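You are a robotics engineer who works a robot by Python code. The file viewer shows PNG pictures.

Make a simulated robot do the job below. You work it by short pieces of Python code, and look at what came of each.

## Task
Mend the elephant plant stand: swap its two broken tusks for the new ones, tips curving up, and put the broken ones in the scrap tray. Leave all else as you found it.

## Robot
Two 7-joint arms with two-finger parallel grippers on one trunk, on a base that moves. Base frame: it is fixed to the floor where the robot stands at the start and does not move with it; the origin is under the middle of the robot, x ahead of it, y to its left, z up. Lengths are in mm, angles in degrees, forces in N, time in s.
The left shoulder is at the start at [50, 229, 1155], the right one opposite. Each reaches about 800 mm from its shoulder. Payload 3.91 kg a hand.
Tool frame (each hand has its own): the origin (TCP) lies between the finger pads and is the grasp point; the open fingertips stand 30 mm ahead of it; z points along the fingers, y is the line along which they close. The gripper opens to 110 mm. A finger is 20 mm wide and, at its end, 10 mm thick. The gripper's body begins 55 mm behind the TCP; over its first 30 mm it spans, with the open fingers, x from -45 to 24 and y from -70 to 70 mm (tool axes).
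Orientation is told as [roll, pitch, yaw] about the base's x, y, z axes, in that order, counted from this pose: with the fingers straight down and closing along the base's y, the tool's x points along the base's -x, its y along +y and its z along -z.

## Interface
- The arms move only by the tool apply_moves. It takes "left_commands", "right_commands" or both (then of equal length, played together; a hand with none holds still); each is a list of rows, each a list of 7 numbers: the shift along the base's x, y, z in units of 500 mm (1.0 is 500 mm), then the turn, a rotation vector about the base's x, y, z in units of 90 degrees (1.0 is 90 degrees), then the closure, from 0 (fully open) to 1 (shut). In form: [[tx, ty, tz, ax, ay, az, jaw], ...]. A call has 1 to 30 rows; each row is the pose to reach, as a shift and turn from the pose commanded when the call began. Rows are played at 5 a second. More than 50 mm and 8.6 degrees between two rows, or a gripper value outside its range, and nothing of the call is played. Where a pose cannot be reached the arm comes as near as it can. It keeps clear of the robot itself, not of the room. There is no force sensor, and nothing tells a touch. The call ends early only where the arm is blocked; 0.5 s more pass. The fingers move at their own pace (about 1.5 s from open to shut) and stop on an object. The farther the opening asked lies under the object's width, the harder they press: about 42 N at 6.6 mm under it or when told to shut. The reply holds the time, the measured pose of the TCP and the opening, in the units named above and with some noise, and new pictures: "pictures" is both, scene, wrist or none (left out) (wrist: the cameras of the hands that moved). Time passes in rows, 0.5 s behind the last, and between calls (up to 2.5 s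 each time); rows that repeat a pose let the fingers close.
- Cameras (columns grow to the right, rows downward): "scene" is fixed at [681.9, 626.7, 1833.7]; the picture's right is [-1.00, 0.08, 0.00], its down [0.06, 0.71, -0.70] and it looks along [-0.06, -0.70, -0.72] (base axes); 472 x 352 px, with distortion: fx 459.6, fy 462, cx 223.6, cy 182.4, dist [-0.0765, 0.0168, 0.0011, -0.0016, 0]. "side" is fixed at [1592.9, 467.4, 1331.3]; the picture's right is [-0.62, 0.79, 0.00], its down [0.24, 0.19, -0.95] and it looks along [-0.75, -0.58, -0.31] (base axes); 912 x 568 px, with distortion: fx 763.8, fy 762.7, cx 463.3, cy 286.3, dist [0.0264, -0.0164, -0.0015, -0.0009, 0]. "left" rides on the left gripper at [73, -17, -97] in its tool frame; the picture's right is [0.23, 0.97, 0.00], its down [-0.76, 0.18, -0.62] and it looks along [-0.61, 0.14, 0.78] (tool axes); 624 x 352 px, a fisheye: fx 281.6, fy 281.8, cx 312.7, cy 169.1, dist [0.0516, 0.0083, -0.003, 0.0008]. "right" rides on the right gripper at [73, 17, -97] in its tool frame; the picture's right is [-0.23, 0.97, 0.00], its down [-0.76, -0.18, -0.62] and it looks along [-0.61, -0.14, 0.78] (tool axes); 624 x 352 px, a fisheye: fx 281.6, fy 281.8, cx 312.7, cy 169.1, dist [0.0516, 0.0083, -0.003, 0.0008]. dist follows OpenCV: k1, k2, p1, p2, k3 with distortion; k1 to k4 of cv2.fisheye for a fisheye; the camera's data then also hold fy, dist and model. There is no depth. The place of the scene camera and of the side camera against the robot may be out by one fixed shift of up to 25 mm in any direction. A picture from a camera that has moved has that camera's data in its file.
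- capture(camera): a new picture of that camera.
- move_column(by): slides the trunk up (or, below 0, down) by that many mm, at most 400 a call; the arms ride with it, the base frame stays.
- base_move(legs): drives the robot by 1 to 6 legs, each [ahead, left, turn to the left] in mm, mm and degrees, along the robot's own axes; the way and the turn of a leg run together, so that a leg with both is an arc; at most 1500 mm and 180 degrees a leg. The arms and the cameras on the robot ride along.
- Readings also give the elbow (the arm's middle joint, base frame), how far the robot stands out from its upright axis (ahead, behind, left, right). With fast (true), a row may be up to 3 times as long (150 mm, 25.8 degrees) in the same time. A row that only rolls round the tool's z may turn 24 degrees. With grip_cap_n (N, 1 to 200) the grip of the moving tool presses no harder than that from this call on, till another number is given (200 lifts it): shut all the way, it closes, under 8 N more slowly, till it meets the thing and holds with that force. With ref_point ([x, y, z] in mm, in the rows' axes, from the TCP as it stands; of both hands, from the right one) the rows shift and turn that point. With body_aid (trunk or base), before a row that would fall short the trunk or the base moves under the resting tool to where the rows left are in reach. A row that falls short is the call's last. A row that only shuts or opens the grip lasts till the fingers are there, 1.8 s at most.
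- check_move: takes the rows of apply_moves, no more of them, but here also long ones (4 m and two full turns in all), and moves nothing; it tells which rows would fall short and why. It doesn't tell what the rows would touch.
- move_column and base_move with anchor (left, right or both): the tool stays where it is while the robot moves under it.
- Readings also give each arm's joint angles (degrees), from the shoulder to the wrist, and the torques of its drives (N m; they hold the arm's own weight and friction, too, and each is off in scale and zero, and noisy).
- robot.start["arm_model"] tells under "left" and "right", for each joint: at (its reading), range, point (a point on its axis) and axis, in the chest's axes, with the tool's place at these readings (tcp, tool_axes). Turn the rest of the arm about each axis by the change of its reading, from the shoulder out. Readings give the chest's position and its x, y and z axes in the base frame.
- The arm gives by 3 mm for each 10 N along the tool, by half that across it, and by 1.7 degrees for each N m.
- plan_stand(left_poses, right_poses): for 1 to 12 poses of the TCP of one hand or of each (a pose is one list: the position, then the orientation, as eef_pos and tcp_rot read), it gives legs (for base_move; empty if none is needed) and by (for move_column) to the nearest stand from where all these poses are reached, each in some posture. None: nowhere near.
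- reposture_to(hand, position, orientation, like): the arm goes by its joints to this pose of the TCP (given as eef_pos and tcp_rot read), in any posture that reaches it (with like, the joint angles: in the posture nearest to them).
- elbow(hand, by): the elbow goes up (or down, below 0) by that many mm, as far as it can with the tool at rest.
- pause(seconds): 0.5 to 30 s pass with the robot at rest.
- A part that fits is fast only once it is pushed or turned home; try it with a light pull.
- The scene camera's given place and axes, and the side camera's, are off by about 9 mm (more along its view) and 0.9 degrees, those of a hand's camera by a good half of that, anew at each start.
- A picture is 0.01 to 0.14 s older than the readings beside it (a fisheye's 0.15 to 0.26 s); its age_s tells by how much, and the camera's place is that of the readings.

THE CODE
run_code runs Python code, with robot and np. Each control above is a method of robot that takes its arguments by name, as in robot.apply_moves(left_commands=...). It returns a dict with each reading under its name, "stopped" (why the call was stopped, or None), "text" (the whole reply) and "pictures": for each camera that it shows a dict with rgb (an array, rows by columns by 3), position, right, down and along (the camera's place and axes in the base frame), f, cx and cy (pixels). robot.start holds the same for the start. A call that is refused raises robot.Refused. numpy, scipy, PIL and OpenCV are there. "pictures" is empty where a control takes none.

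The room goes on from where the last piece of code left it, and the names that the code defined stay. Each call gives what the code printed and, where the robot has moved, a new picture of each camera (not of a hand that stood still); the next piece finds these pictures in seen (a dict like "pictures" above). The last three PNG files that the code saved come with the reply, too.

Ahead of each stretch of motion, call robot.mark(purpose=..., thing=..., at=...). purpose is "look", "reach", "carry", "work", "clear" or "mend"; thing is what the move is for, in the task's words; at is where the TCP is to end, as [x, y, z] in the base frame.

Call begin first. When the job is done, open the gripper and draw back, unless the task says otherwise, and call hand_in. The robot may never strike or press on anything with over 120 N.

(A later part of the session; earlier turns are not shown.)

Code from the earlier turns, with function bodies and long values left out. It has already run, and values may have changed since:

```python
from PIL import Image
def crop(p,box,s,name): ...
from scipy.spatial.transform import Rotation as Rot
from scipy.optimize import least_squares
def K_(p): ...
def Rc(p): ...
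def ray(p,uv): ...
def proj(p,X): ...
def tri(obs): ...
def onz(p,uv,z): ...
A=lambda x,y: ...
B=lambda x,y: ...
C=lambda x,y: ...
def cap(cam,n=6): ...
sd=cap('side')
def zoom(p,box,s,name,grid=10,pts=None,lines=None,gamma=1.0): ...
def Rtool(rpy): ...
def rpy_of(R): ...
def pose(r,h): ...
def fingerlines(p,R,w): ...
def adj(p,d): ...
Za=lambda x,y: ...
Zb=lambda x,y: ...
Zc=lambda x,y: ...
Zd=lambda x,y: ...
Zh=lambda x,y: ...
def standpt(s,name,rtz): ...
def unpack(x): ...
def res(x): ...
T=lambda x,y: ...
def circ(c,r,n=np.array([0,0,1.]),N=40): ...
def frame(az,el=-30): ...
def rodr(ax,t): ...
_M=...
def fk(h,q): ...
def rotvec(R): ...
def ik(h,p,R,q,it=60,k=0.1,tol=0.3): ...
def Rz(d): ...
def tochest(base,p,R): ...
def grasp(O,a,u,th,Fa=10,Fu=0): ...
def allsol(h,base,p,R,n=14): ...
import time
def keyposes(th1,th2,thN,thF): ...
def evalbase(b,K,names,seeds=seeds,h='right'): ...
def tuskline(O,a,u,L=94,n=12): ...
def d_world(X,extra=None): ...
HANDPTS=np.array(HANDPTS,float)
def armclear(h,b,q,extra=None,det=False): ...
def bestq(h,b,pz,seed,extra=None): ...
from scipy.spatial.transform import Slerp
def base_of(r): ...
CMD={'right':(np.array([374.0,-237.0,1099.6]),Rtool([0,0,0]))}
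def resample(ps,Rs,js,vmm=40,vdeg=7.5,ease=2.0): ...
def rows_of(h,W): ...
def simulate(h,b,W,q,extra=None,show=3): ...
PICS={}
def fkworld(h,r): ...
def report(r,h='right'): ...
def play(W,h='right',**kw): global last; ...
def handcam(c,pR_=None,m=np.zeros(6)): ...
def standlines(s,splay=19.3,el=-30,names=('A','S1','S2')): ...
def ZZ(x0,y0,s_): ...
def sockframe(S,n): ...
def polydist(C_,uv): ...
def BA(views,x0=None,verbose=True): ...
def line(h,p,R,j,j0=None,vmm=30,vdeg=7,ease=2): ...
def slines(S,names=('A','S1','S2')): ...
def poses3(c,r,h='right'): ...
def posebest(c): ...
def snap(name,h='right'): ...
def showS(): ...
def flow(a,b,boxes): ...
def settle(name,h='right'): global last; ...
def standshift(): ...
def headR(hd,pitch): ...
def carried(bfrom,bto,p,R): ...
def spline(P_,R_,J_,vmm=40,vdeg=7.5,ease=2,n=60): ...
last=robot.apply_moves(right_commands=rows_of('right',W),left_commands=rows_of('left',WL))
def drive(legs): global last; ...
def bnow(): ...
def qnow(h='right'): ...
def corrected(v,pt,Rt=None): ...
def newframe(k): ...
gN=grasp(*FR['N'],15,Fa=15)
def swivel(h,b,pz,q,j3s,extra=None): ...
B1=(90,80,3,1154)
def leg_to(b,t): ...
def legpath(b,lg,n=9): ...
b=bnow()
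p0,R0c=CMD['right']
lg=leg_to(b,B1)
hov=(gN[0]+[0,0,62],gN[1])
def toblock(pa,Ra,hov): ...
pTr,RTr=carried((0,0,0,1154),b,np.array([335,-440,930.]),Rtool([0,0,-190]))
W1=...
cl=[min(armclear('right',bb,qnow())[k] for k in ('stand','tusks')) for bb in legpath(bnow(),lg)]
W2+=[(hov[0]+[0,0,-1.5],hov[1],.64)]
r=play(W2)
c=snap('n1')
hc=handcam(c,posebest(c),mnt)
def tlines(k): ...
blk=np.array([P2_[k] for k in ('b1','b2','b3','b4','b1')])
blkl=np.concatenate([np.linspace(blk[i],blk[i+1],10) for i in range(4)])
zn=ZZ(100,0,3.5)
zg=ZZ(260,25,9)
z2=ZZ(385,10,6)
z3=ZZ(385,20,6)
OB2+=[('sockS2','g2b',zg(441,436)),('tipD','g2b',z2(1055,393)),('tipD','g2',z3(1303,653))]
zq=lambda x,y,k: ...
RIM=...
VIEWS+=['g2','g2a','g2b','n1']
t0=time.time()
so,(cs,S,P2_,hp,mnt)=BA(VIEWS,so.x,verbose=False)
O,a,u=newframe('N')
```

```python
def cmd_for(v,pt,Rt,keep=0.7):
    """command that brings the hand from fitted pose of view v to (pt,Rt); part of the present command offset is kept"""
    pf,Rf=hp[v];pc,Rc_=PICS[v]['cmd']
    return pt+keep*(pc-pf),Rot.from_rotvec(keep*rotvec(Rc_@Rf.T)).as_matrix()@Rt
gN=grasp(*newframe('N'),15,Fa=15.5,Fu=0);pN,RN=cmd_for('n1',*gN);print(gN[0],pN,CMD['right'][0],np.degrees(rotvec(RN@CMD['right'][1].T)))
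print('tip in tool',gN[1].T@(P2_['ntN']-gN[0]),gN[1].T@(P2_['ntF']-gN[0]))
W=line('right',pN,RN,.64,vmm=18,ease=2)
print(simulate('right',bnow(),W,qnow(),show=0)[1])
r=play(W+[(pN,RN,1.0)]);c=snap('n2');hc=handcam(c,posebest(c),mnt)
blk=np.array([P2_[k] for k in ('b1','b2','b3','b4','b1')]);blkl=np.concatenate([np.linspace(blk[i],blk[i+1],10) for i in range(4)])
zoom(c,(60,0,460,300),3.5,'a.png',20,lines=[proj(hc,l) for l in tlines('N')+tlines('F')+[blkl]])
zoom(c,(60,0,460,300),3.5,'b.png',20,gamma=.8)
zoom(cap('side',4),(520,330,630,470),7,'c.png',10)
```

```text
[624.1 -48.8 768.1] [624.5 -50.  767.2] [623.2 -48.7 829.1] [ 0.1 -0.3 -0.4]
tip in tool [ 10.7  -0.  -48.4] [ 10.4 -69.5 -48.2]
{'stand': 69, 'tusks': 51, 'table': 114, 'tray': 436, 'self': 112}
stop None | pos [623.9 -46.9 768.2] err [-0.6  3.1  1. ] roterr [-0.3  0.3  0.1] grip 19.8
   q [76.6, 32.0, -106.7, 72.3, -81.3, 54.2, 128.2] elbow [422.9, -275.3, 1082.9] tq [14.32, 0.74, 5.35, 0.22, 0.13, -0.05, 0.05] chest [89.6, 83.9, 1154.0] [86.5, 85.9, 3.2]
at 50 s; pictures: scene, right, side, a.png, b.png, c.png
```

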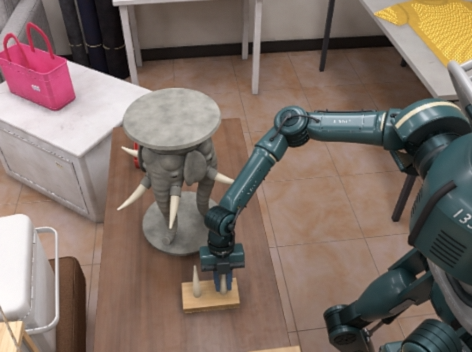

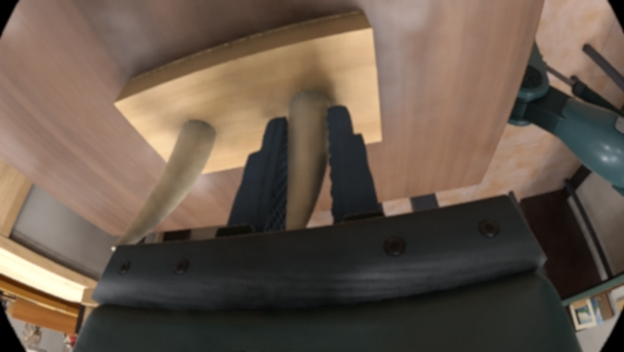

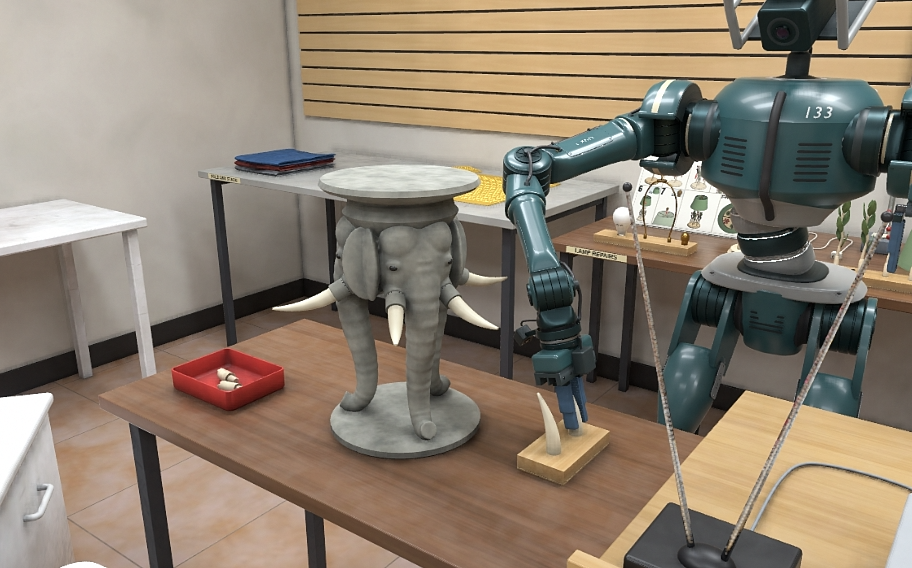

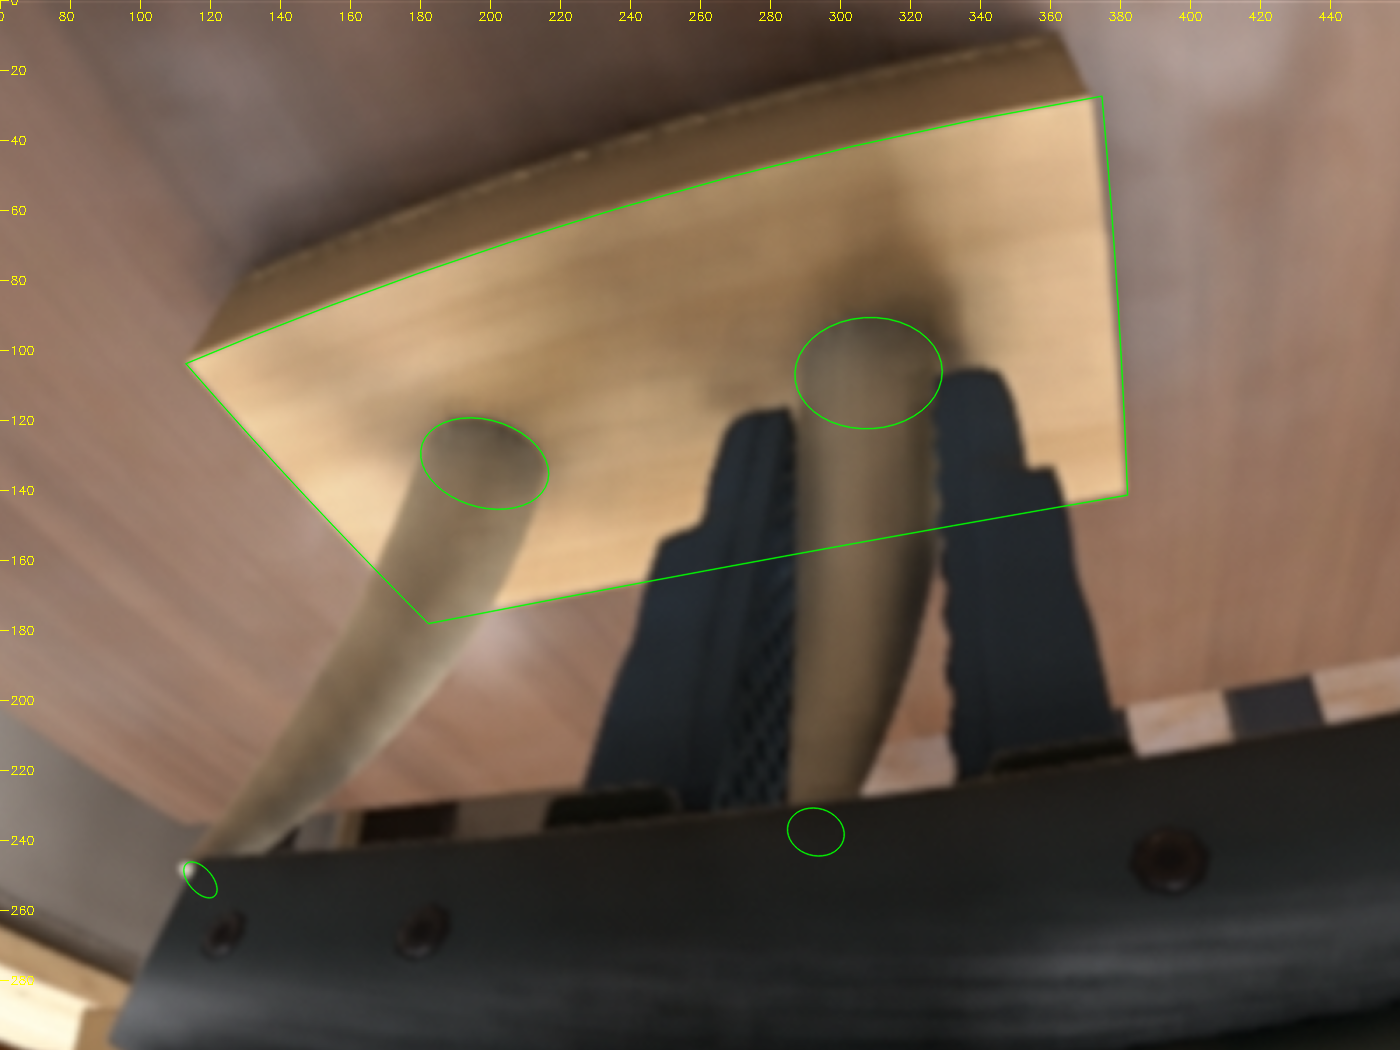

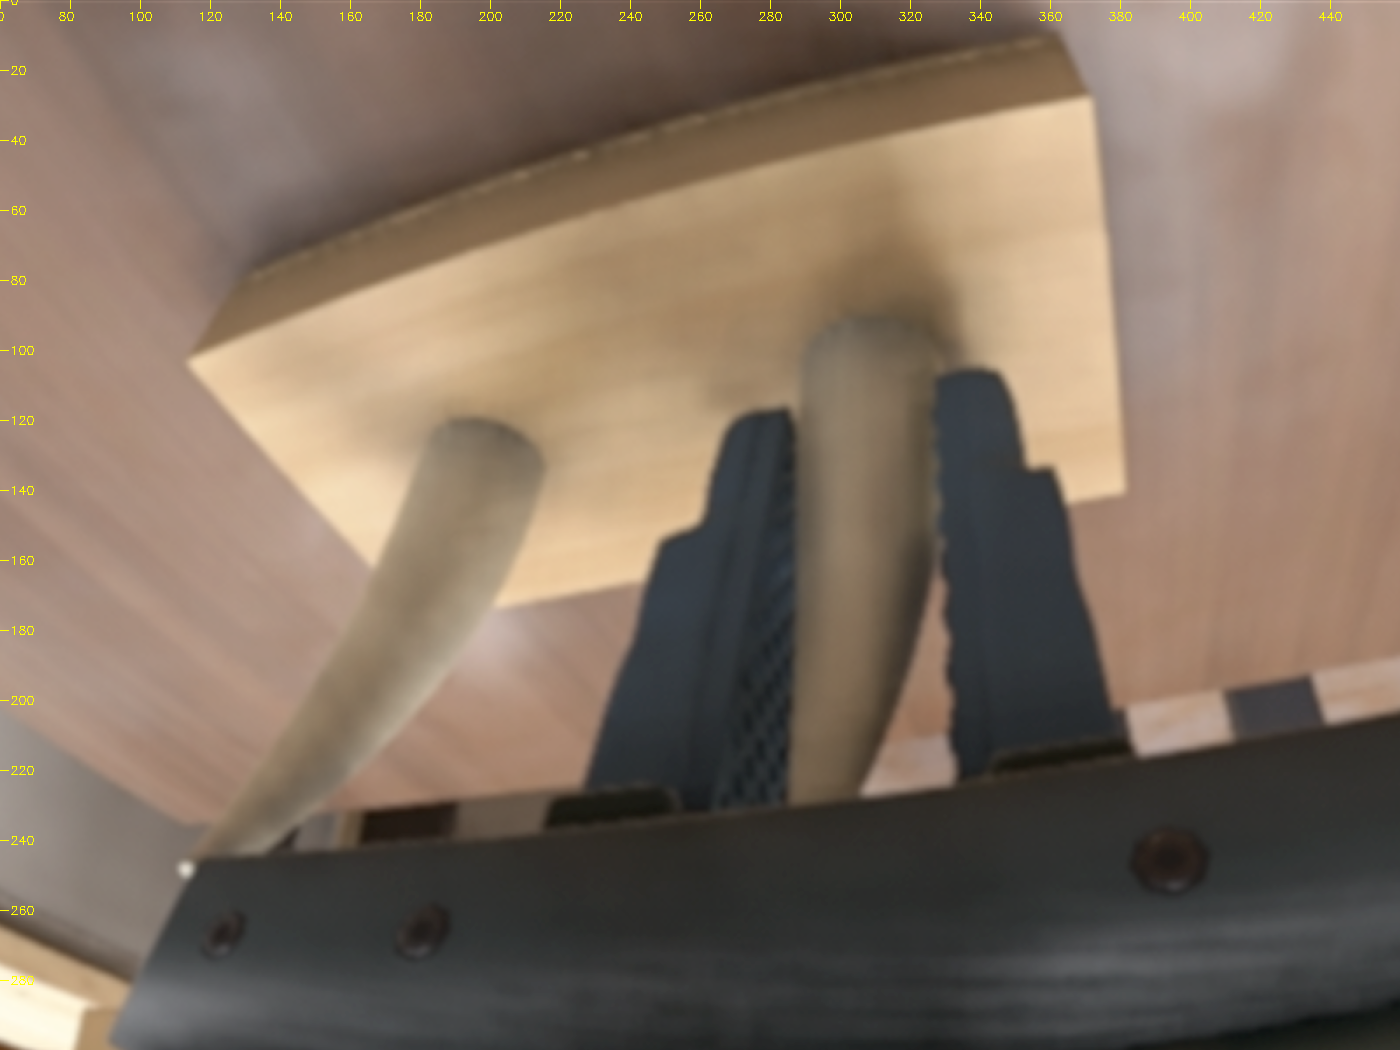

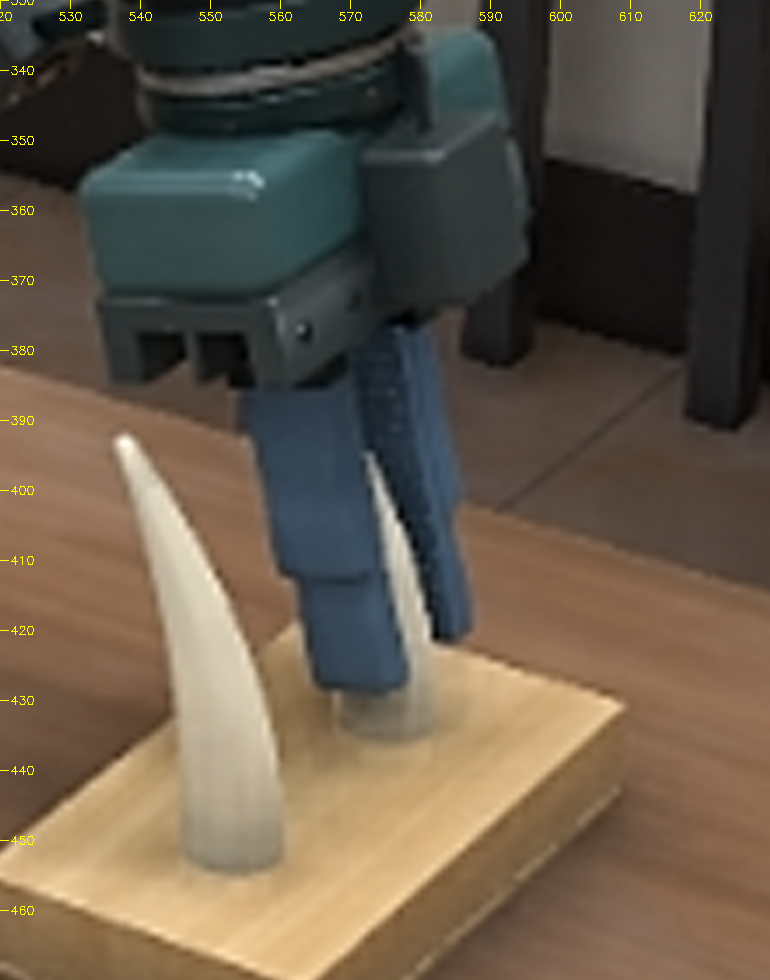

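```python
zn=ZZ(60,0,3.5)
def pnp(c,pts=(),rims=(),sp=1.5,sr=0.3,pr=True):
    p0,R0_=posebest(c)
    def un(x): return p0+x[:3],Rot.from_rotvec(np.radians(x[3:])).as_matrix()@R0_
    def rs(x):
        hc=handcam(c,un(x),mnt);r=[]
        for X,uv,sg in pts: r+=list((proj(hc,X)[0]-uv)/sg)
        for C_,uv,sg in rims: r+=list(polydist(proj(hc,C_),uv)/sg)
        return np.r_[r,x[:3]/sp,x[3:]/sr]
    o=least_squares(rs,np.zeros(6),loss='soft_l1')
    if pr: print('pnp d',np.round(o.x,2).tolist(),'res',rs(o.x)[:-6])
    return un(o.x)
c=PICS['n2']
hp['n2']=pnp(c,[(P2_['b1'],zn(186,361),.6),(P2_['b2'],zn(1092,94),.6),(P2_['b3'],zn(1127,492),.6),(P2_['nbF'],zn(483,464),.8),(P2_['nbN'],zn(869,370),1.0)])
p,R=hp['n2'];O,a,u=newframe('N');tO,tA,tU=R.T@(O-p),R.T@a,R.T@u
print('tusk in tool',tO,tA*100,tU*100)
def place(n,d=0,tO=None,tA=None,tU=None):
    O,a,u=sockframe(S,n);Ft=np.c_[tA,tU,np.cross(tA,tU)];R=np.c_[a,u,np.cross(a,u)]@Ft.T
    return O+d*a-R@tO,R
pre=place('S1',42,tO,tA,tU);O1,a1,u1=sockframe(S,'S1');print(pre[0],rpy_of(pre[1]))
b=bnow();qa,_,_,_=ik('right',*tochest(b,CMD['right'][0]+[-30,0,55],CMD['right'][1]),qnow(),k=0)
qb,e,mg,_=ik('right',*tochest(b,pre[0]+35*a1,pre[1]),[26,82,-80,85,-107,-69,7],k=0.2);print(qa,qb,e,mg)
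JP=[]
for t in np.linspace(0,1,9):
    q=qa+t*(qb-qa);p_,R_,_,_=fk('right',q);p_=Rz(b[2])@p_+[b[0],b[1],b[3]];R_=Rz(b[2])@R_;JP.append((p_,R_))
    print(p_,R_[:,2],{k:round(x) for k,x in armclear('right',b,q).items()})
```

```text
pnp d [-0.51, 0.04, 0.77, -0.06, -0.05, -0.15] res [ 0.1  0.4  1.9 -0.4 -1.2 -0.1  0.1 -0.3 -1.1  0.8]
tusk in tool [ 5.  -0.7 45.4] [-25.4  -0.  -96.7] [ 96.7  -0.4 -25.4]
[ 554.9 -386.2  903.1] [-179.3   74.8   21.6]
[  83.5   39.2 -107.7   87.4  -83.5   56.3  136.7] [  15.5   80.5  -72.5   79.4 -111.1  -74.5   11.6] 5.704173245452011e-13 40.497181440605814
[594.5 -50.  822.2] [-0.   0.3 -1. ] {'stand': 83, 'tusks': 64, 'table': 169, 'tray': 463, 'self': 122}
[618.4 -59.5 794.5] [ 0.2  0.4 -0.9] {'stand': 58, 'tusks': 42, 'table': 119, 'tray': 419, 'self': 127}
[638.9 -88.5 776.3] [ 0.4  0.5 -0.8] {'stand': 24, 'tusks': -9, 'table': 77, 'tray': 375, 'self': 131}
[ 651.  -134.9  767.4] [ 0.6  0.5 -0.6] {'stand': -5, 'tusks': -14, 'table': 48, 'tray': 328, 'self': 136}
[ 650.7 -193.   768.9] [ 0.8  0.5 -0.5] {'stand': -5, 'tusks': 34, 'table': 33, 'tray': 286, 'self': 140}
[ 636.4 -255.2  782.1] [ 0.9  0.4 -0.3] {'stand': 9, 'tusks': 43, 'table': 31, 'tray': 265, 'self': 145}
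[ 609.1 -313.7  807.2] [ 0.9  0.3 -0.1] {'stand': 47, 'tusks': 64, 'table': 50, 'tray': 261, 'self': 149}
[ 571.3 -362.   842.8] [0.9 0.3 0.1] {'stand': 101, 'tusks': 105, 'table': 87, 'tray': 265, 'self': 153}
[ 526.5 -396.9  885.7] [0.9 0.3 0.3] {'stand': 158, 'tusks': 150, 'table': 119, 'tray': 292, 'self': 157}
at 50 s; pictures: none, as the robot has not moved
```

```python
def heldclear(W,tO,tA,extra=None):
    out=[]
    for p,R,j in W:
        X=np.array([p+R@(tO-d*tA) for d in (20,10,0,-15,-30)]);D=d_world(X,extra)
        out.append([round(D[k].min()-9) for k in ('stand','tusks','table')])
    return np.array(out)
p0,R0c=CMD['right']
lift=[(p0+[0,0,d],R0c,1.0) for d in (3,8,15,24,34)]
def carry1(pstart,Rstart,pre,a1):
    return spline([pstart,pstart+[-18,0,22],[525,-75,845],[462,-175,850],[455,-295,855],pre[0]+58*a1+[0,6,0],pre[0]],
       [Rstart,Rstart,JP[1][1],JP[3][1],JP[6][1],pre[1],pre[1]],[1]*7,vmm=36,vdeg=7.5,ease=2)
W=carry1(lift[-1][0],R0c,pre,a1)
q,wr=simulate('right',bnow(),lift+W,qnow(),show=2);print(len(W),wr)
print(heldclear(W,tO,tA).T)
print(robot.check_move(right_commands=rows_of('right',(lift+W)[:30]))['text'])
```

```text
0 [624.5 -50.  770.2] [  75.   33. -104.   73.  -83.   55.  128.] 0.0 43 {'stand': 69, 'tusks': 58, 'table': 117, 'tray': 437, 'self': 112}
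2 [624.5 -50.  782.2] [  75.   34. -101.   74.  -85.   58.  129.] 0.0 43 {'stand': 69, 'tusks': 62, 'table': 129, 'tray': 440, 'self': 113}
4 [624.5 -50.  801.2] [ 75.  35. -97.  77. -87.  61. 130.] 0.0 42 {'stand': 69, 'tusks': 58, 'table': 148, 'tray': 446, 'self': 115}
6 [600.5 -50.5 825.9] [ 76.  41. -95.  87. -90.  62. 136.] 0.0 36 {'stand': 81, 'tusks': 63, 'table': 172, 'tray': 460, 'self': 122}
8 [535.5 -69.4 843.5] [  71.   57.  -93.  111. -101.   51.  138.] 0.0 33 {'stand': 114, 'tusks': 34, 'table': 173, 'tray': 465, 'self': 140}
10 [ 495.5 -104.   847.4] [  61.   72.  -89.  124. -118.   40.  137.] 0.0 20 {'stand': 135, 'tusks': 50, 'table': 167, 'tray': 458, 'self': 152}
12 [ 469.  -150.   849.1] [  47.   85.  -85.  130. -138.   21.  138.] 0.0 14 {'stand': 148, 'tusks': 61, 'table': 162, 'tray': 442, 'self': 159}
14 [ 460.8 -187.4  850.5] [  71.   92. -117.  130. -164.   11.  172.] 88.5 0 {'stand': 158, 'tusks': 63, 'table': 168, 'tray': 450, 'self': 160}
16 [ 458.2 -216.4  851.6] [ 118.  112. -147.  130. -164.    9.  121.] 94.7 0 {'stand': 145, 'tusks': 87, 'table': 188, 'tray': 425, 'self': 152}
18 [ 456.4 -242.4  852.4] [ 121.  124. -147.  127. -151.    3.   87.] 102.9 0 {'stand': 166, 'tusks': 111, 'table': 186, 'tray': 416, 'self': 139}
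20 [ 455.3 -268.   853.5] [ 119.  126. -147.  122. -134.  -11.   56.] 112.1 0 {'stand': 178, 'tusks': 125, 'table': 188, 'tray': 401, 'self': 137}
22 [ 455.  -295.7  855. ] [  80.   92. -147.  112.  -97.  -58.   26.] 0.7 0 {'stand': 201, 'tusks': 143, 'table': 124, 'tray': 402, 'self': 160}
24 [ 461.1 -333.5  857.9] [  55.   89. -125.  103. -100.  -68.   21.] 0.0 22 {'stand': 198, 'tusks': 157, 'table': 120, 'tray': 377, 'self': 160}
26 [ 477.3 -373.5  863. ] [  43.   86. -112.   92. -102.  -76.   17.] 0.0 35 {'stand': 192, 'tusks': 168, 'table': 119, 'tray': 343, 'self': 159}
28 [ 501.5 -396.9  871.6] [  37.   82. -103.   81. -105.  -81.   11.] 0.0 34 {'stand': 175, 'tusks': 168, 'table': 114, 'tray': 310, 'self': 157}
30 [ 545.3 -389.3  897. ] [  37.   81.  -94.   81. -107.  -74.   10.] 0.0 41 {'stand': 137, 'tusks': 131, 'table': 128, 'tray': 283, 'self': 157}
31 [ 554.9 -386.2  903.1] [  37.   81.  -92.   81. -108.  -72.   11.] 0.0 43 {'stand': 127, 'tusks': 122, 'table': 133, 'tray': 279, 'self': 157}
27 {'stand': 69, 'tusks': 34, 'table': 114, 'tray': 279, 'self': 112}
[[150 158 170 179 180 174 166 158 150 141 133 127 120 113 108 103 100  97  94  91  87  83  77  69  46  27  17]
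 [181 184 201 189 176 161 145 131 120 110 103  97  90  84  77  72  69  70  75  83  94  84  73  61  33  10  -2]
 [ 37  52  64  72  77  82  86  92  97 102 106 111 116 122 128 134 141 143 145 147 150 154 158 164 177 190 196]]
every row is in reach
at 50 s; pictures: scene, side
```

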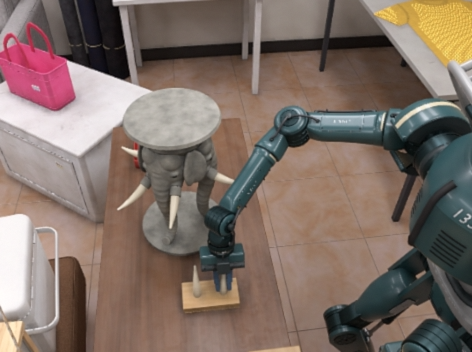

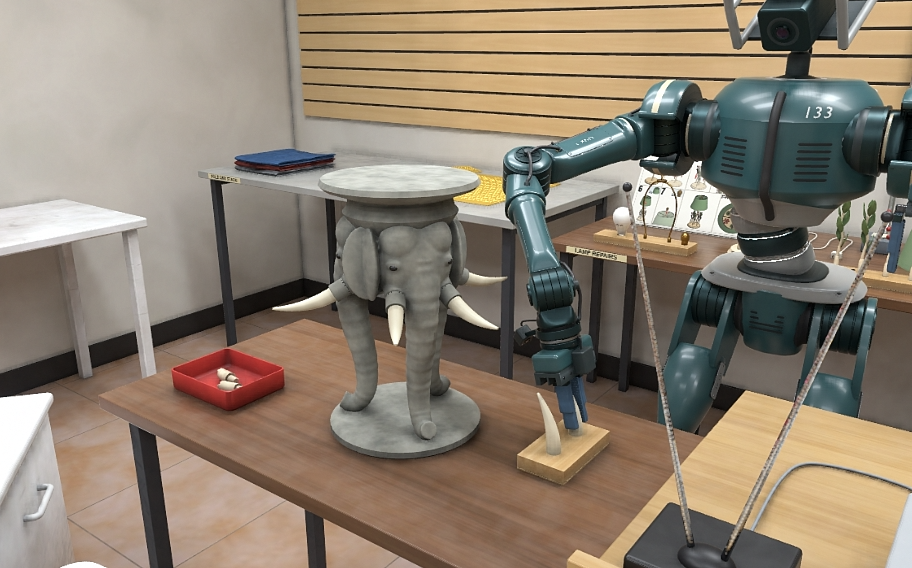

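```python
from scipy.special import comb
def bez(Cp,t):
    n=len(Cp)-1;return np.array([comb(n,i)*t**i*(1-t)**(n-i) for i in range(n+1)]).T@Cp
FINGP=np.array([[0,y,z,12] for y in (-25,25) for z in (22,-5,-35)],float)
def bodypts(b,q,held):
    p,R,pts,axs=fk('right',q);t=np.linspace(0,1,6)[:,None]
    hp_=np.vstack([HANDPTS,FINGP]+([held] if held is not None else []))
    X=np.vstack([np.c_[p+hp_[:,:3]@R.T,hp_[:,3]],np.c_[pts[3]+t*(pts[5]-pts[3]),np.linspace(50,38,6)]])
    Q=Rz(b[2]);o=np.array([b[0],b[1],b[3]]);return X[:,:3]@Q.T+o,X[:,3],Q@p+o,Q@R
def optpath(b,qa,qb,held=None,extra=None,clear=60,nc=3,init=None,N=21,wc=0.25):
    t=np.linspace(0,1,N);lo,hi=_M['right']['rng'].T
    def Q_(x): return bez(np.vstack([qa,x.reshape(nc,7),qb]),t)
    def cl(q):
        X,r_,p,R=bodypts(b,q,held);D=d_world(X,extra);return np.array([(D[k]-r_).min() for k in ('stand','tusks','table')]),p
    def rs(x):
        Q=Q_(x);o=[cl(q) for q in Q];D=np.array([v[0] for v in o]);Pp=np.array([v[1] for v in o])
        need=np.minimum(clear,np.minimum(D[0]+200*t[:,None],D[-1]+200*(1-t[:,None])))
        return np.r_[np.diff(Q,axis=0).ravel(),wc*np.diff(Pp,axis=0).ravel(),2*np.maximum(0,need-D).ravel(),3*np.maximum(0,14-np.minimum(Q-lo,hi-Q)).ravel()]
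    x0=np.array([qa+(qb-qa)*(i+1)/(nc+1) for i in range(nc)]) if init is None else init
    o=least_squares(rs,x0.ravel(),max_nfev=30,diff_step=1e-4)
    Q=bez(np.vstack([qa,o.x.reshape(nc,7),qb]),np.linspace(0,1,61));B_=[bodypts(b,q,held) for q in Q]
    for q,v in list(zip(Q,B_))[::6]: print(np.round(q),v[2],np.round(cl(q)[0]))
    return Q,[v[2] for v in B_],[v[3] for v in B_]
held=np.array([np.r_[tO-d*tA,9] for d in (17,5)])
b=bnow()
qa,_,_,_=ik('right',*tochest(b,p0+[-14,0,52],R0c),qnow(),k=0)
qb,e,mg,_=ik('right',*tochest(b,pre[0]+32*a1,pre[1]),[35,82,-90,80,-107,-75,9],k=0)
init=np.array([qa+(qb-qa)*(i+1)/4 for i in range(3)]);init[:,1]+=15;init[:,3]+=45
t0=time.time();Q,PP,RR_=optpath(b,qa,qb,held,init=init);print(time.time()-t0)
```

```text
[  83.   37. -107.   83.  -82.   57.  134.] [610.5 -50.  819.2] [76. 66. 48.]
[  81.   46. -105.   97.  -87.   44.  122.] [578.1 -31.8 833.7] [92. 70. 66.]
[  76.   54. -104.  107.  -91.   30.  110.] [544.7 -20.8 841.5] [110.  71.  81.]
[  70.   61. -104.  113.  -94.   16.   98.] [520.9 -24.8 843.7] [121.  59.  92.]
[  63.   67. -103.  116.  -97.    2.   86.] [509.4 -48.9 840.1] [120.  65.  97.]
[  55.   73. -103.  115. -100.  -14.   74.] [506.1 -95.  832.7] [115.  60.  89.]
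[  48.   78. -103.  112. -103.  -30.   62.] [ 503.5 -159.7  827.2] [122.  69.  81.]
[  42.   82. -102.  106. -106.  -45.   49.] [ 498.3 -233.   830.5] [88. 70. 77.]
[  37.   85. -100.   99. -108.  -59.   36.] [ 494.2 -302.4  845.2] [65. 64. 90.]
[  34.   85.  -97.   90. -109.  -70.   23.] [ 500.5 -358.3  866.7] [ 60.  70. 116.]
[  32.   81.  -92.   80. -108.  -77.   11.] [ 529.  -396.   887.2] [ 47.  33. 120.]
5.620963096618652
at 50 s; pictures: none, as the robot has not moved
```

```python
robot.mark(purpose='carry',thing='first new tusk to the near socket',at=pre[0].tolist())
r=play(lift);c=snap('n3')
sn=cap('side',4)
print(flow(sd['rgb'],sn['rgb'],[(512,440,615,490)]))
zoom(c,(250,50,370,240),5,'a.png',10,gamma=.7)
p,R=posebest(c);Ot=p+R@tO;At=R@tA
im1=zoom(sn,(530,370,615,460),9,None,10);im2=zoom(sn,(530,370,615,460),9,None,10,lines=[proj(cs['sd'],l) for l in [circ(Ot,11.2,At),circ(Ot-19*At,6,At)]])
Image.fromarray(np.hstack([im1,im2])).save('b.png')
```

```text
stop None | pos [623.  -46.2 804.1] err [-1.5  3.8  2.9] roterr [-0.3  0.3  0.1] grip 19.8
   q [80.4, 34.1, -106.0, 76.9, -81.2, 57.2, 130.8] elbow [423.5, -285.2, 1100.9] tq [14.75, 0.81, 5.95, -0.18, 0.23, 0.01, 0.03] chest [89.5, 84.0, 1154.0] [86.5, 85.9, 3.2]
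[[0.43, -0.08]]
at 51 s; pictures: scene, right, side, a.png, b.png
```

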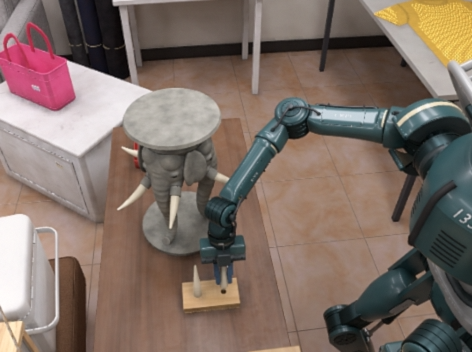

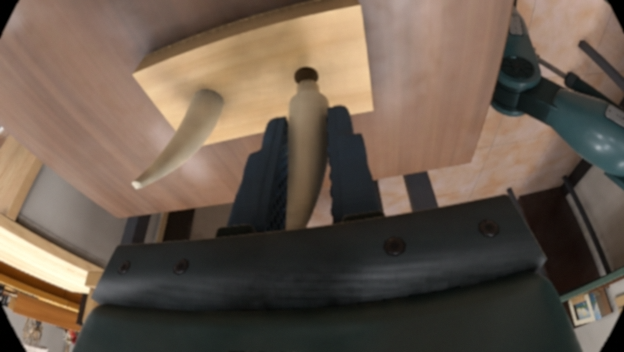

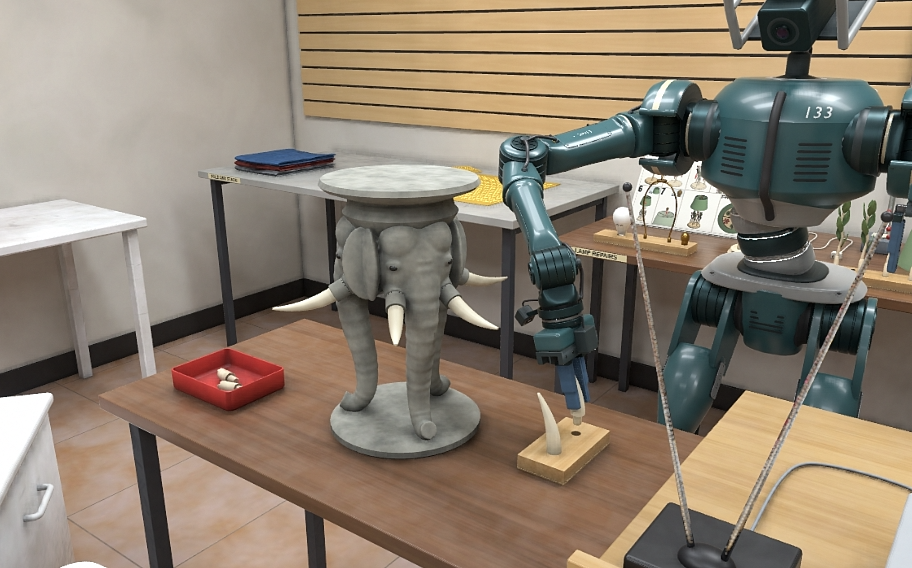

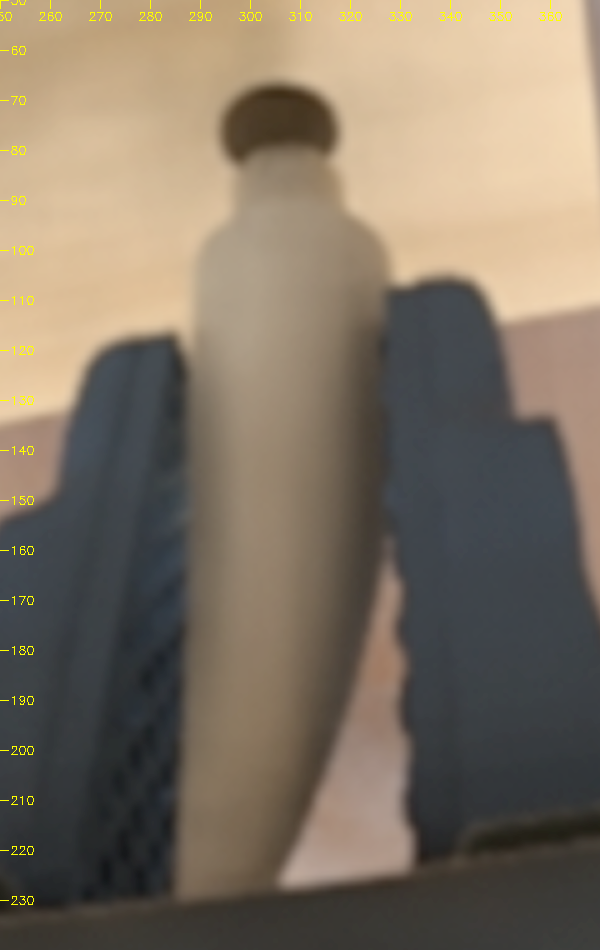

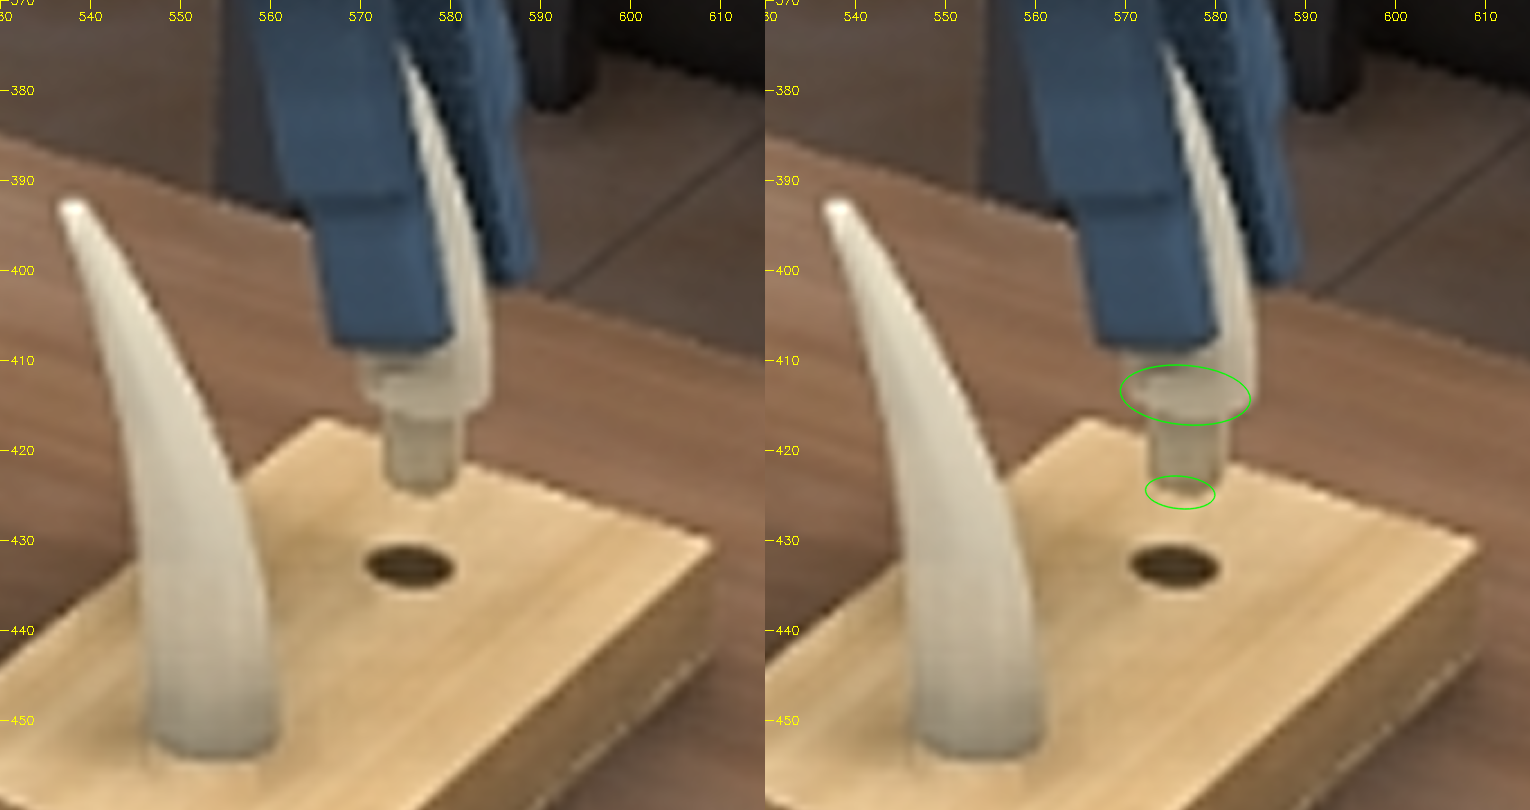

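```python
p0,R0c=CMD['right']
def joinpath(Ps,Rs,j=1.0,vmm=34,vdeg=7.2,ease=2.5,sm=4):
    Ps=np.array(Ps,float)
    d=np.r_[0,np.cumsum(np.linalg.norm(np.diff(Ps,axis=0),axis=1)+1e-6)];t=np.linspace(0,d[-1],int(d[-1]/3))
    Pn=np.array([np.interp(t,d,Ps[:,k]) for k in range(3)]).T;Rn=Slerp(d,Rot.from_matrix(np.array(Rs)))(t).as_matrix()
    for i in range(sm*4): Pn[1:-1]=.25*Pn[:-2]+.5*Pn[1:-1]+.25*Pn[2:]
    J=np.full(len(t),j) if np.isscalar(j) else np.interp(t/t[-1],np.linspace(0,1,len(j)),j)
    return resample(Pn,list(Rn),J,vmm,vdeg,ease)
pre=place('S1',38,tO,tA,tU)
W=joinpath([p0]+PP+[pre[0]+1.5*a1],[R0c]+RR_+[pre[1]]);W+=[(pre[0],pre[1],1.0)]
q,wr=simulate('right',bnow(),W,qnow(),show=3);print(len(W),wr)
t=robot.check_move(right_commands=rows_of('right',W[:30]))['text'];print(t)
if 'every row' in t:
    r=play(W);c=snap('i1');hc=handcam(c,posebest(c),mnt);p,R=posebest(c);Ot=p+R@tO;At=R@tA
    zoom(c,(260,25,360,135),9,'a.png',10,gamma=.6)
    zoom(c,(60,0,480,240),3.4,'b.png',20,lines=[proj(hc,l) for l in slines(S)+[circ(Ot,11.2,At),circ(Ot-17*At,6.5,At)]])
```

```text
0 [618.5 -49.9 808.8] [  80.   36. -104.   79.  -83.   58.  132.] 0.0 40 {'stand': 72, 'tusks': 61, 'table': 156, 'tray': 450, 'self': 117}
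3 [589.5 -37.6 829.5] [ 76.  44. -97.  93. -90.  53. 126.] 0.0 46 {'stand': 86, 'tusks': 68, 'table': 162, 'tray': 459, 'self': 127}
6 [550.1 -22.3 840.4] [ 67.  53. -91. 106. -94.  39. 112.] 0.0 38 {'stand': 107, 'tusks': 72, 'table': 148, 'tray': 468, 'self': 136}
9 [517.3 -30.6 842.9] [ 54.  63. -87. 114. -96.  19.  91.] 0.0 30 {'stand': 120, 'tusks': 57, 'table': 121, 'tray': 464, 'self': 144}
12 [506.5 -85.2 834.2] [ 10.  67. -48. 115. -72.   7.  39.] 0.0 29 {'stand': 115, 'tusks': 60, 'table': 94, 'tray': 428, 'self': 147}
15 [ 503.3 -163.8  827.2] [-26.  48.  -3. 112. -58.  19.  -7.] 0.0 32 {'stand': 124, 'tusks': 69, 'table': 81, 'tray': 389, 'self': 126}
18 [ 497.7 -241.   831.7] [-31.  31.  17. 106. -57.  34. -35.] 0.0 35 {'stand': 137, 'tusks': 88, 'table': 78, 'tray': 374, 'self': 98}
21 [ 494.3 -307.7  847. ] [-26.  23.  30.  98. -55.  47. -59.] 0.0 40 {'stand': 152, 'tusks': 123, 'table': 92, 'tray': 347, 'self': 82}
24 [ 501.7 -360.6  867.9] [-18.  20.  39.  89. -53.  57. -80.] 0.0 43 {'stand': 169, 'tusks': 147, 'table': 117, 'tray': 321, 'self': 78}
27 [ 532.9 -393.2  889.8] [  -7.   20.   43.   80.  -52.   63. -100.] 0.0 43 {'stand': 150, 'tusks': 142, 'table': 122, 'tray': 289, 'self': 77}
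30 [ 558.1 -384.9  905.1] [ -4.  21.  40.  81. -54.  59. -98.] 0.0 44 {'stand': 124, 'tusks': 119, 'table': 133, 'tray': 278, 'self': 79}
31 {'stand': 72, 'tusks': 57, 'table': 77, 'tray': 278, 'self': 77}
every row is in reach
stop None | pos [ 555.4 -381.6  905.4] err [-2.7  3.3  0.3] roterr [-0.  -0.2 -0.5] grip 19.8
   q [-4.4, 77.1, -40.6, 82.1, -118.1, -62.8, 12.8] elbow [175.9, -439.6, 1071.8] tq [4.67, 11.66, 5.33, 0.99, 0.23, -0.86, -0.01] chest [89.0, 84.0, 1155.4] [86.5, 85.9, 3.2]
at 58 s; pictures: scene, right, side, a.png, b.png
```

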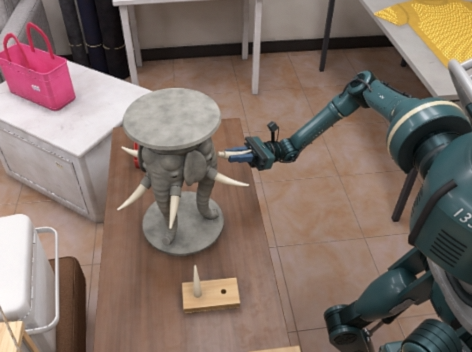

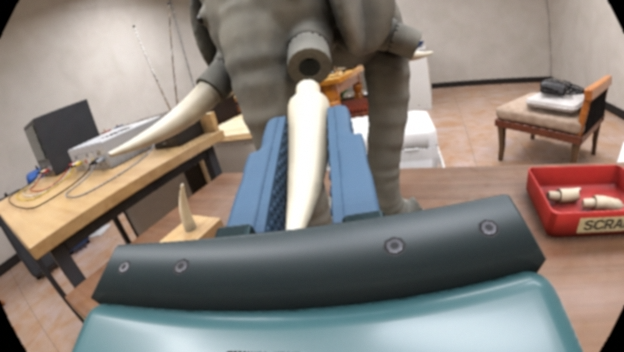

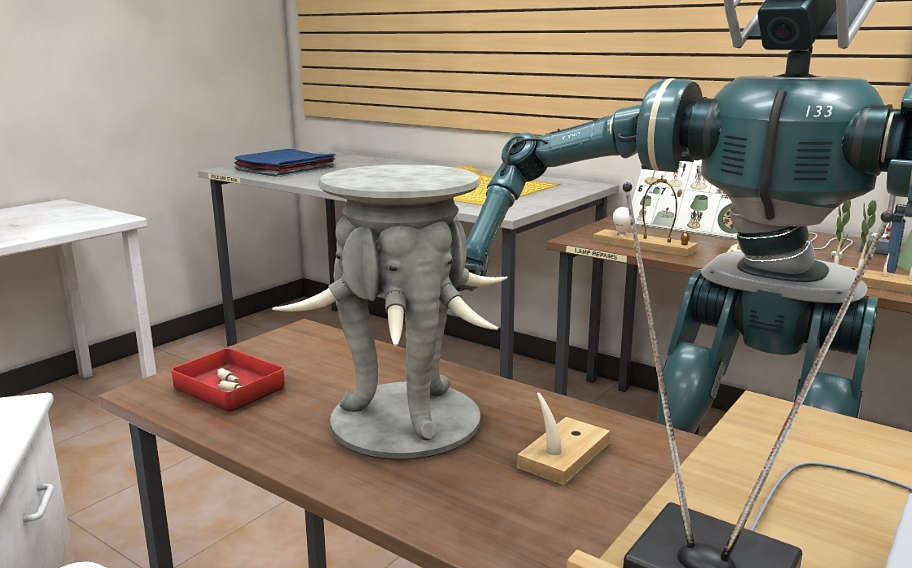

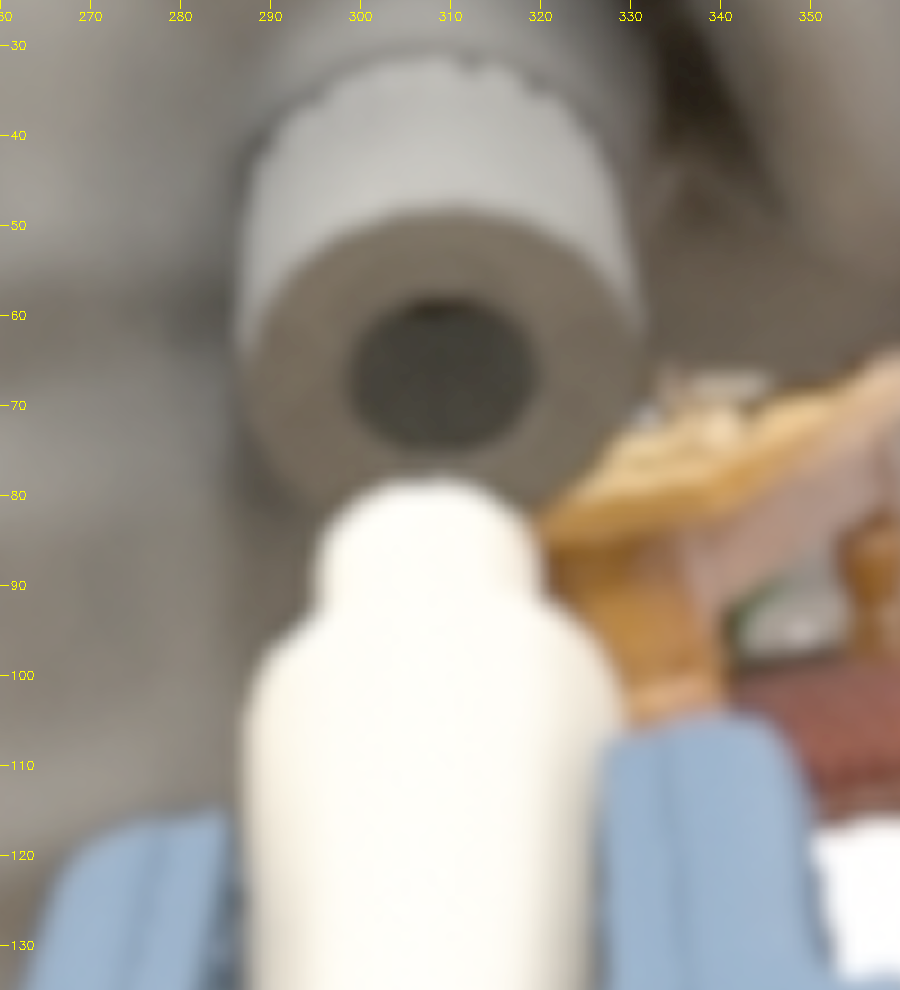

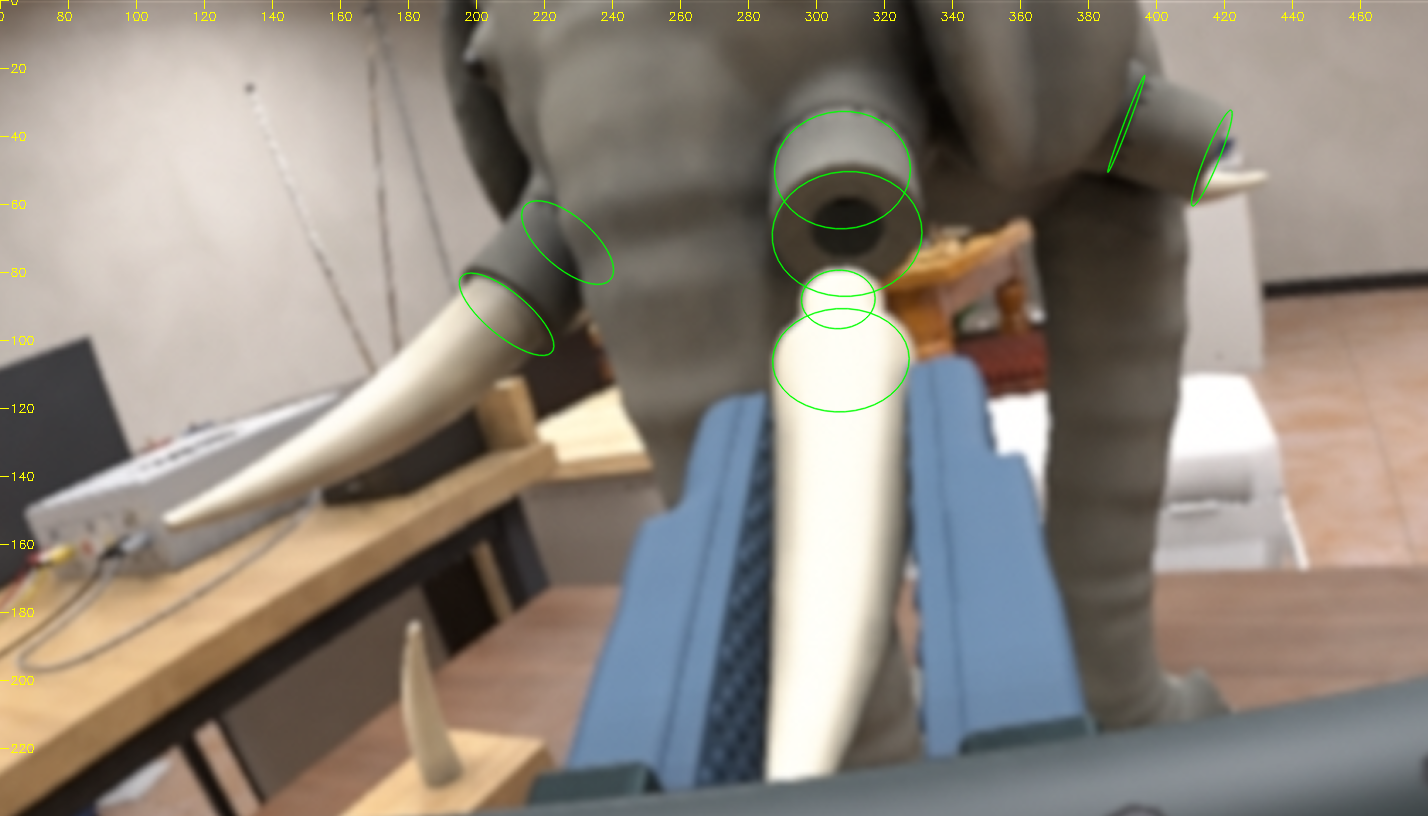

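```python
from scipy.ndimage import map_coordinates
def edges_on(c,curve,sel=None,rng_=3.0,sign=0,minc=6):
    """sub-pixel edge points along the normals of a closed projected curve"""
    g=c['rgb'].astype(float).mean(2);cen=curve[:-1].mean(0);out=[]
    for i in range(len(curve)-1):
        q=curve[i];t=curve[i+1]-curve[i-1 if i else -2];n=np.array([t[1],-t[0]]);n/=np.linalg.norm(n)
        if n@(q-cen)<0:n=-n
        ang=np.degrees(np.arctan2(n[0],-n[1]))  # 0 = up, 90 = right
        if sel and not sel(ang): continue
        s_=np.arange(-rng_,rng_+.01,.1);v=map_coordinates(g,[q[1]+s_*n[1],q[0]+s_*n[0]],order=3);d=np.gradient(v,.1)
        d=d*sign if sign else np.abs(d);k=d.argmax()
        if 2<k<len(s_)-3 and d[k]>minc: out.append(q+s_[k]*n)
    return np.array(out)
def socket_pose(c,n,extra_pts=(),extra_rims=(),it=2):
    O,a,u=sockframe(S,n);pr_=posebest(c)
    for k in range(it):
        hc=handcam(c,pr_,mnt)
        e1=edges_on(c,proj(hc,circ(O,S['rc'],a,48)),lambda t:abs(t)<65,3.5 if k==0 else 2,+1,4)
        pr_=pnp(c,extra_pts,[(circ(O,S['rc'],a,72),e1,.7)]+list(extra_rims),sp=2,sr=.25,pr=k==it-1)
    hc=handcam(c,pr_,mnt);e2=edges_on(c,proj(hc,circ(O,7,a,36)),None,2.5,+1,3)
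    return pr_,e1,e2
c=PICS['i1'];zb=ZZ(60,0,3.4)
zoom(c,(100,140,130,165),16,'a.png',10);zoom(c,(385,15,440,70),12,'b.png',10,gamma=.8)
pr_,e1,e2=socket_pose(c,'S1',[(P2_['tipA'],zb(171,523),.7)])
hc=handcam(c,pr_,mnt);O,a,u=sockframe(S,'S1');w=np.cross(a,u)
def onplane(hc,uv,O,a):
    o,d=ray(hc,uv);return o+d*((O-o)@a)/(d@a)
def circfit(E,hc,O,a,u):
    X=np.array([onplane(hc,q,O,a)-O for q in E])@np.c_[u,np.cross(a,u)];o=least_squares(lambda x:np.hypot(*(X-x[:2]).T)-x[2],[0,0,7],loss='soft_l1',f_scale=.2);return np.round(o.x,2).tolist()
print('hole (u,w,r)',circfit(e2,hc,O,a,u),'rim',circfit(e1,hc,O,a,u))
p,R=pr_;Ot=p+R@tO;At=R@tA;Ut=R@tU
e3=edges_on(c,proj(hc,circ(Ot-15*At,6.8,At,36)),lambda t:abs(t)<100,3,-1,10)
e4=edges_on(c,proj(hc,circ(Ot,11.2,At,48)),lambda t:45<abs(t)<80,3,-1,10)
print('peg',circfit(e3,hc,Ot-15*At,At,Ut),'shoulder',circfit(e4,hc,Ot,At,Ut))
print('peg end in socket frame',(Ot-17*At-O)@np.c_[a,u,w],'axis',np.degrees(At@np.c_[u,w]),'roll',np.degrees(Ut@w))
zoom(c,(275,35,345,125),10,'c.png',10,pts=np.vstack([e1,e2,e3,e4]),gamma=.7)
```

```text
pnp d [-2.23, -0.49, -1.29, 0.21, 0.13, 0.04] res [-0.6 -0.4 -0.7 -0.3  0.   0.3 -0.1  0.2  0.2  0.   0.3 -0.1  0.3 -0.1  0.   0.2 -0.1  0.3  0.  -0.4]
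hole (u,w,r) [0.19, 0.03, 7.05] rim [0.41, -0.06, 14.12]
peg [0.95, -0.86, 7.22] shoulder [0.58, -0.79, 11.4]
peg end in socket frame [23.7  0.9  2.5] axis [-0.1  0.5] roll 0.18237723948278697
at 58 s; pictures: a.png, b.png, c.png
```

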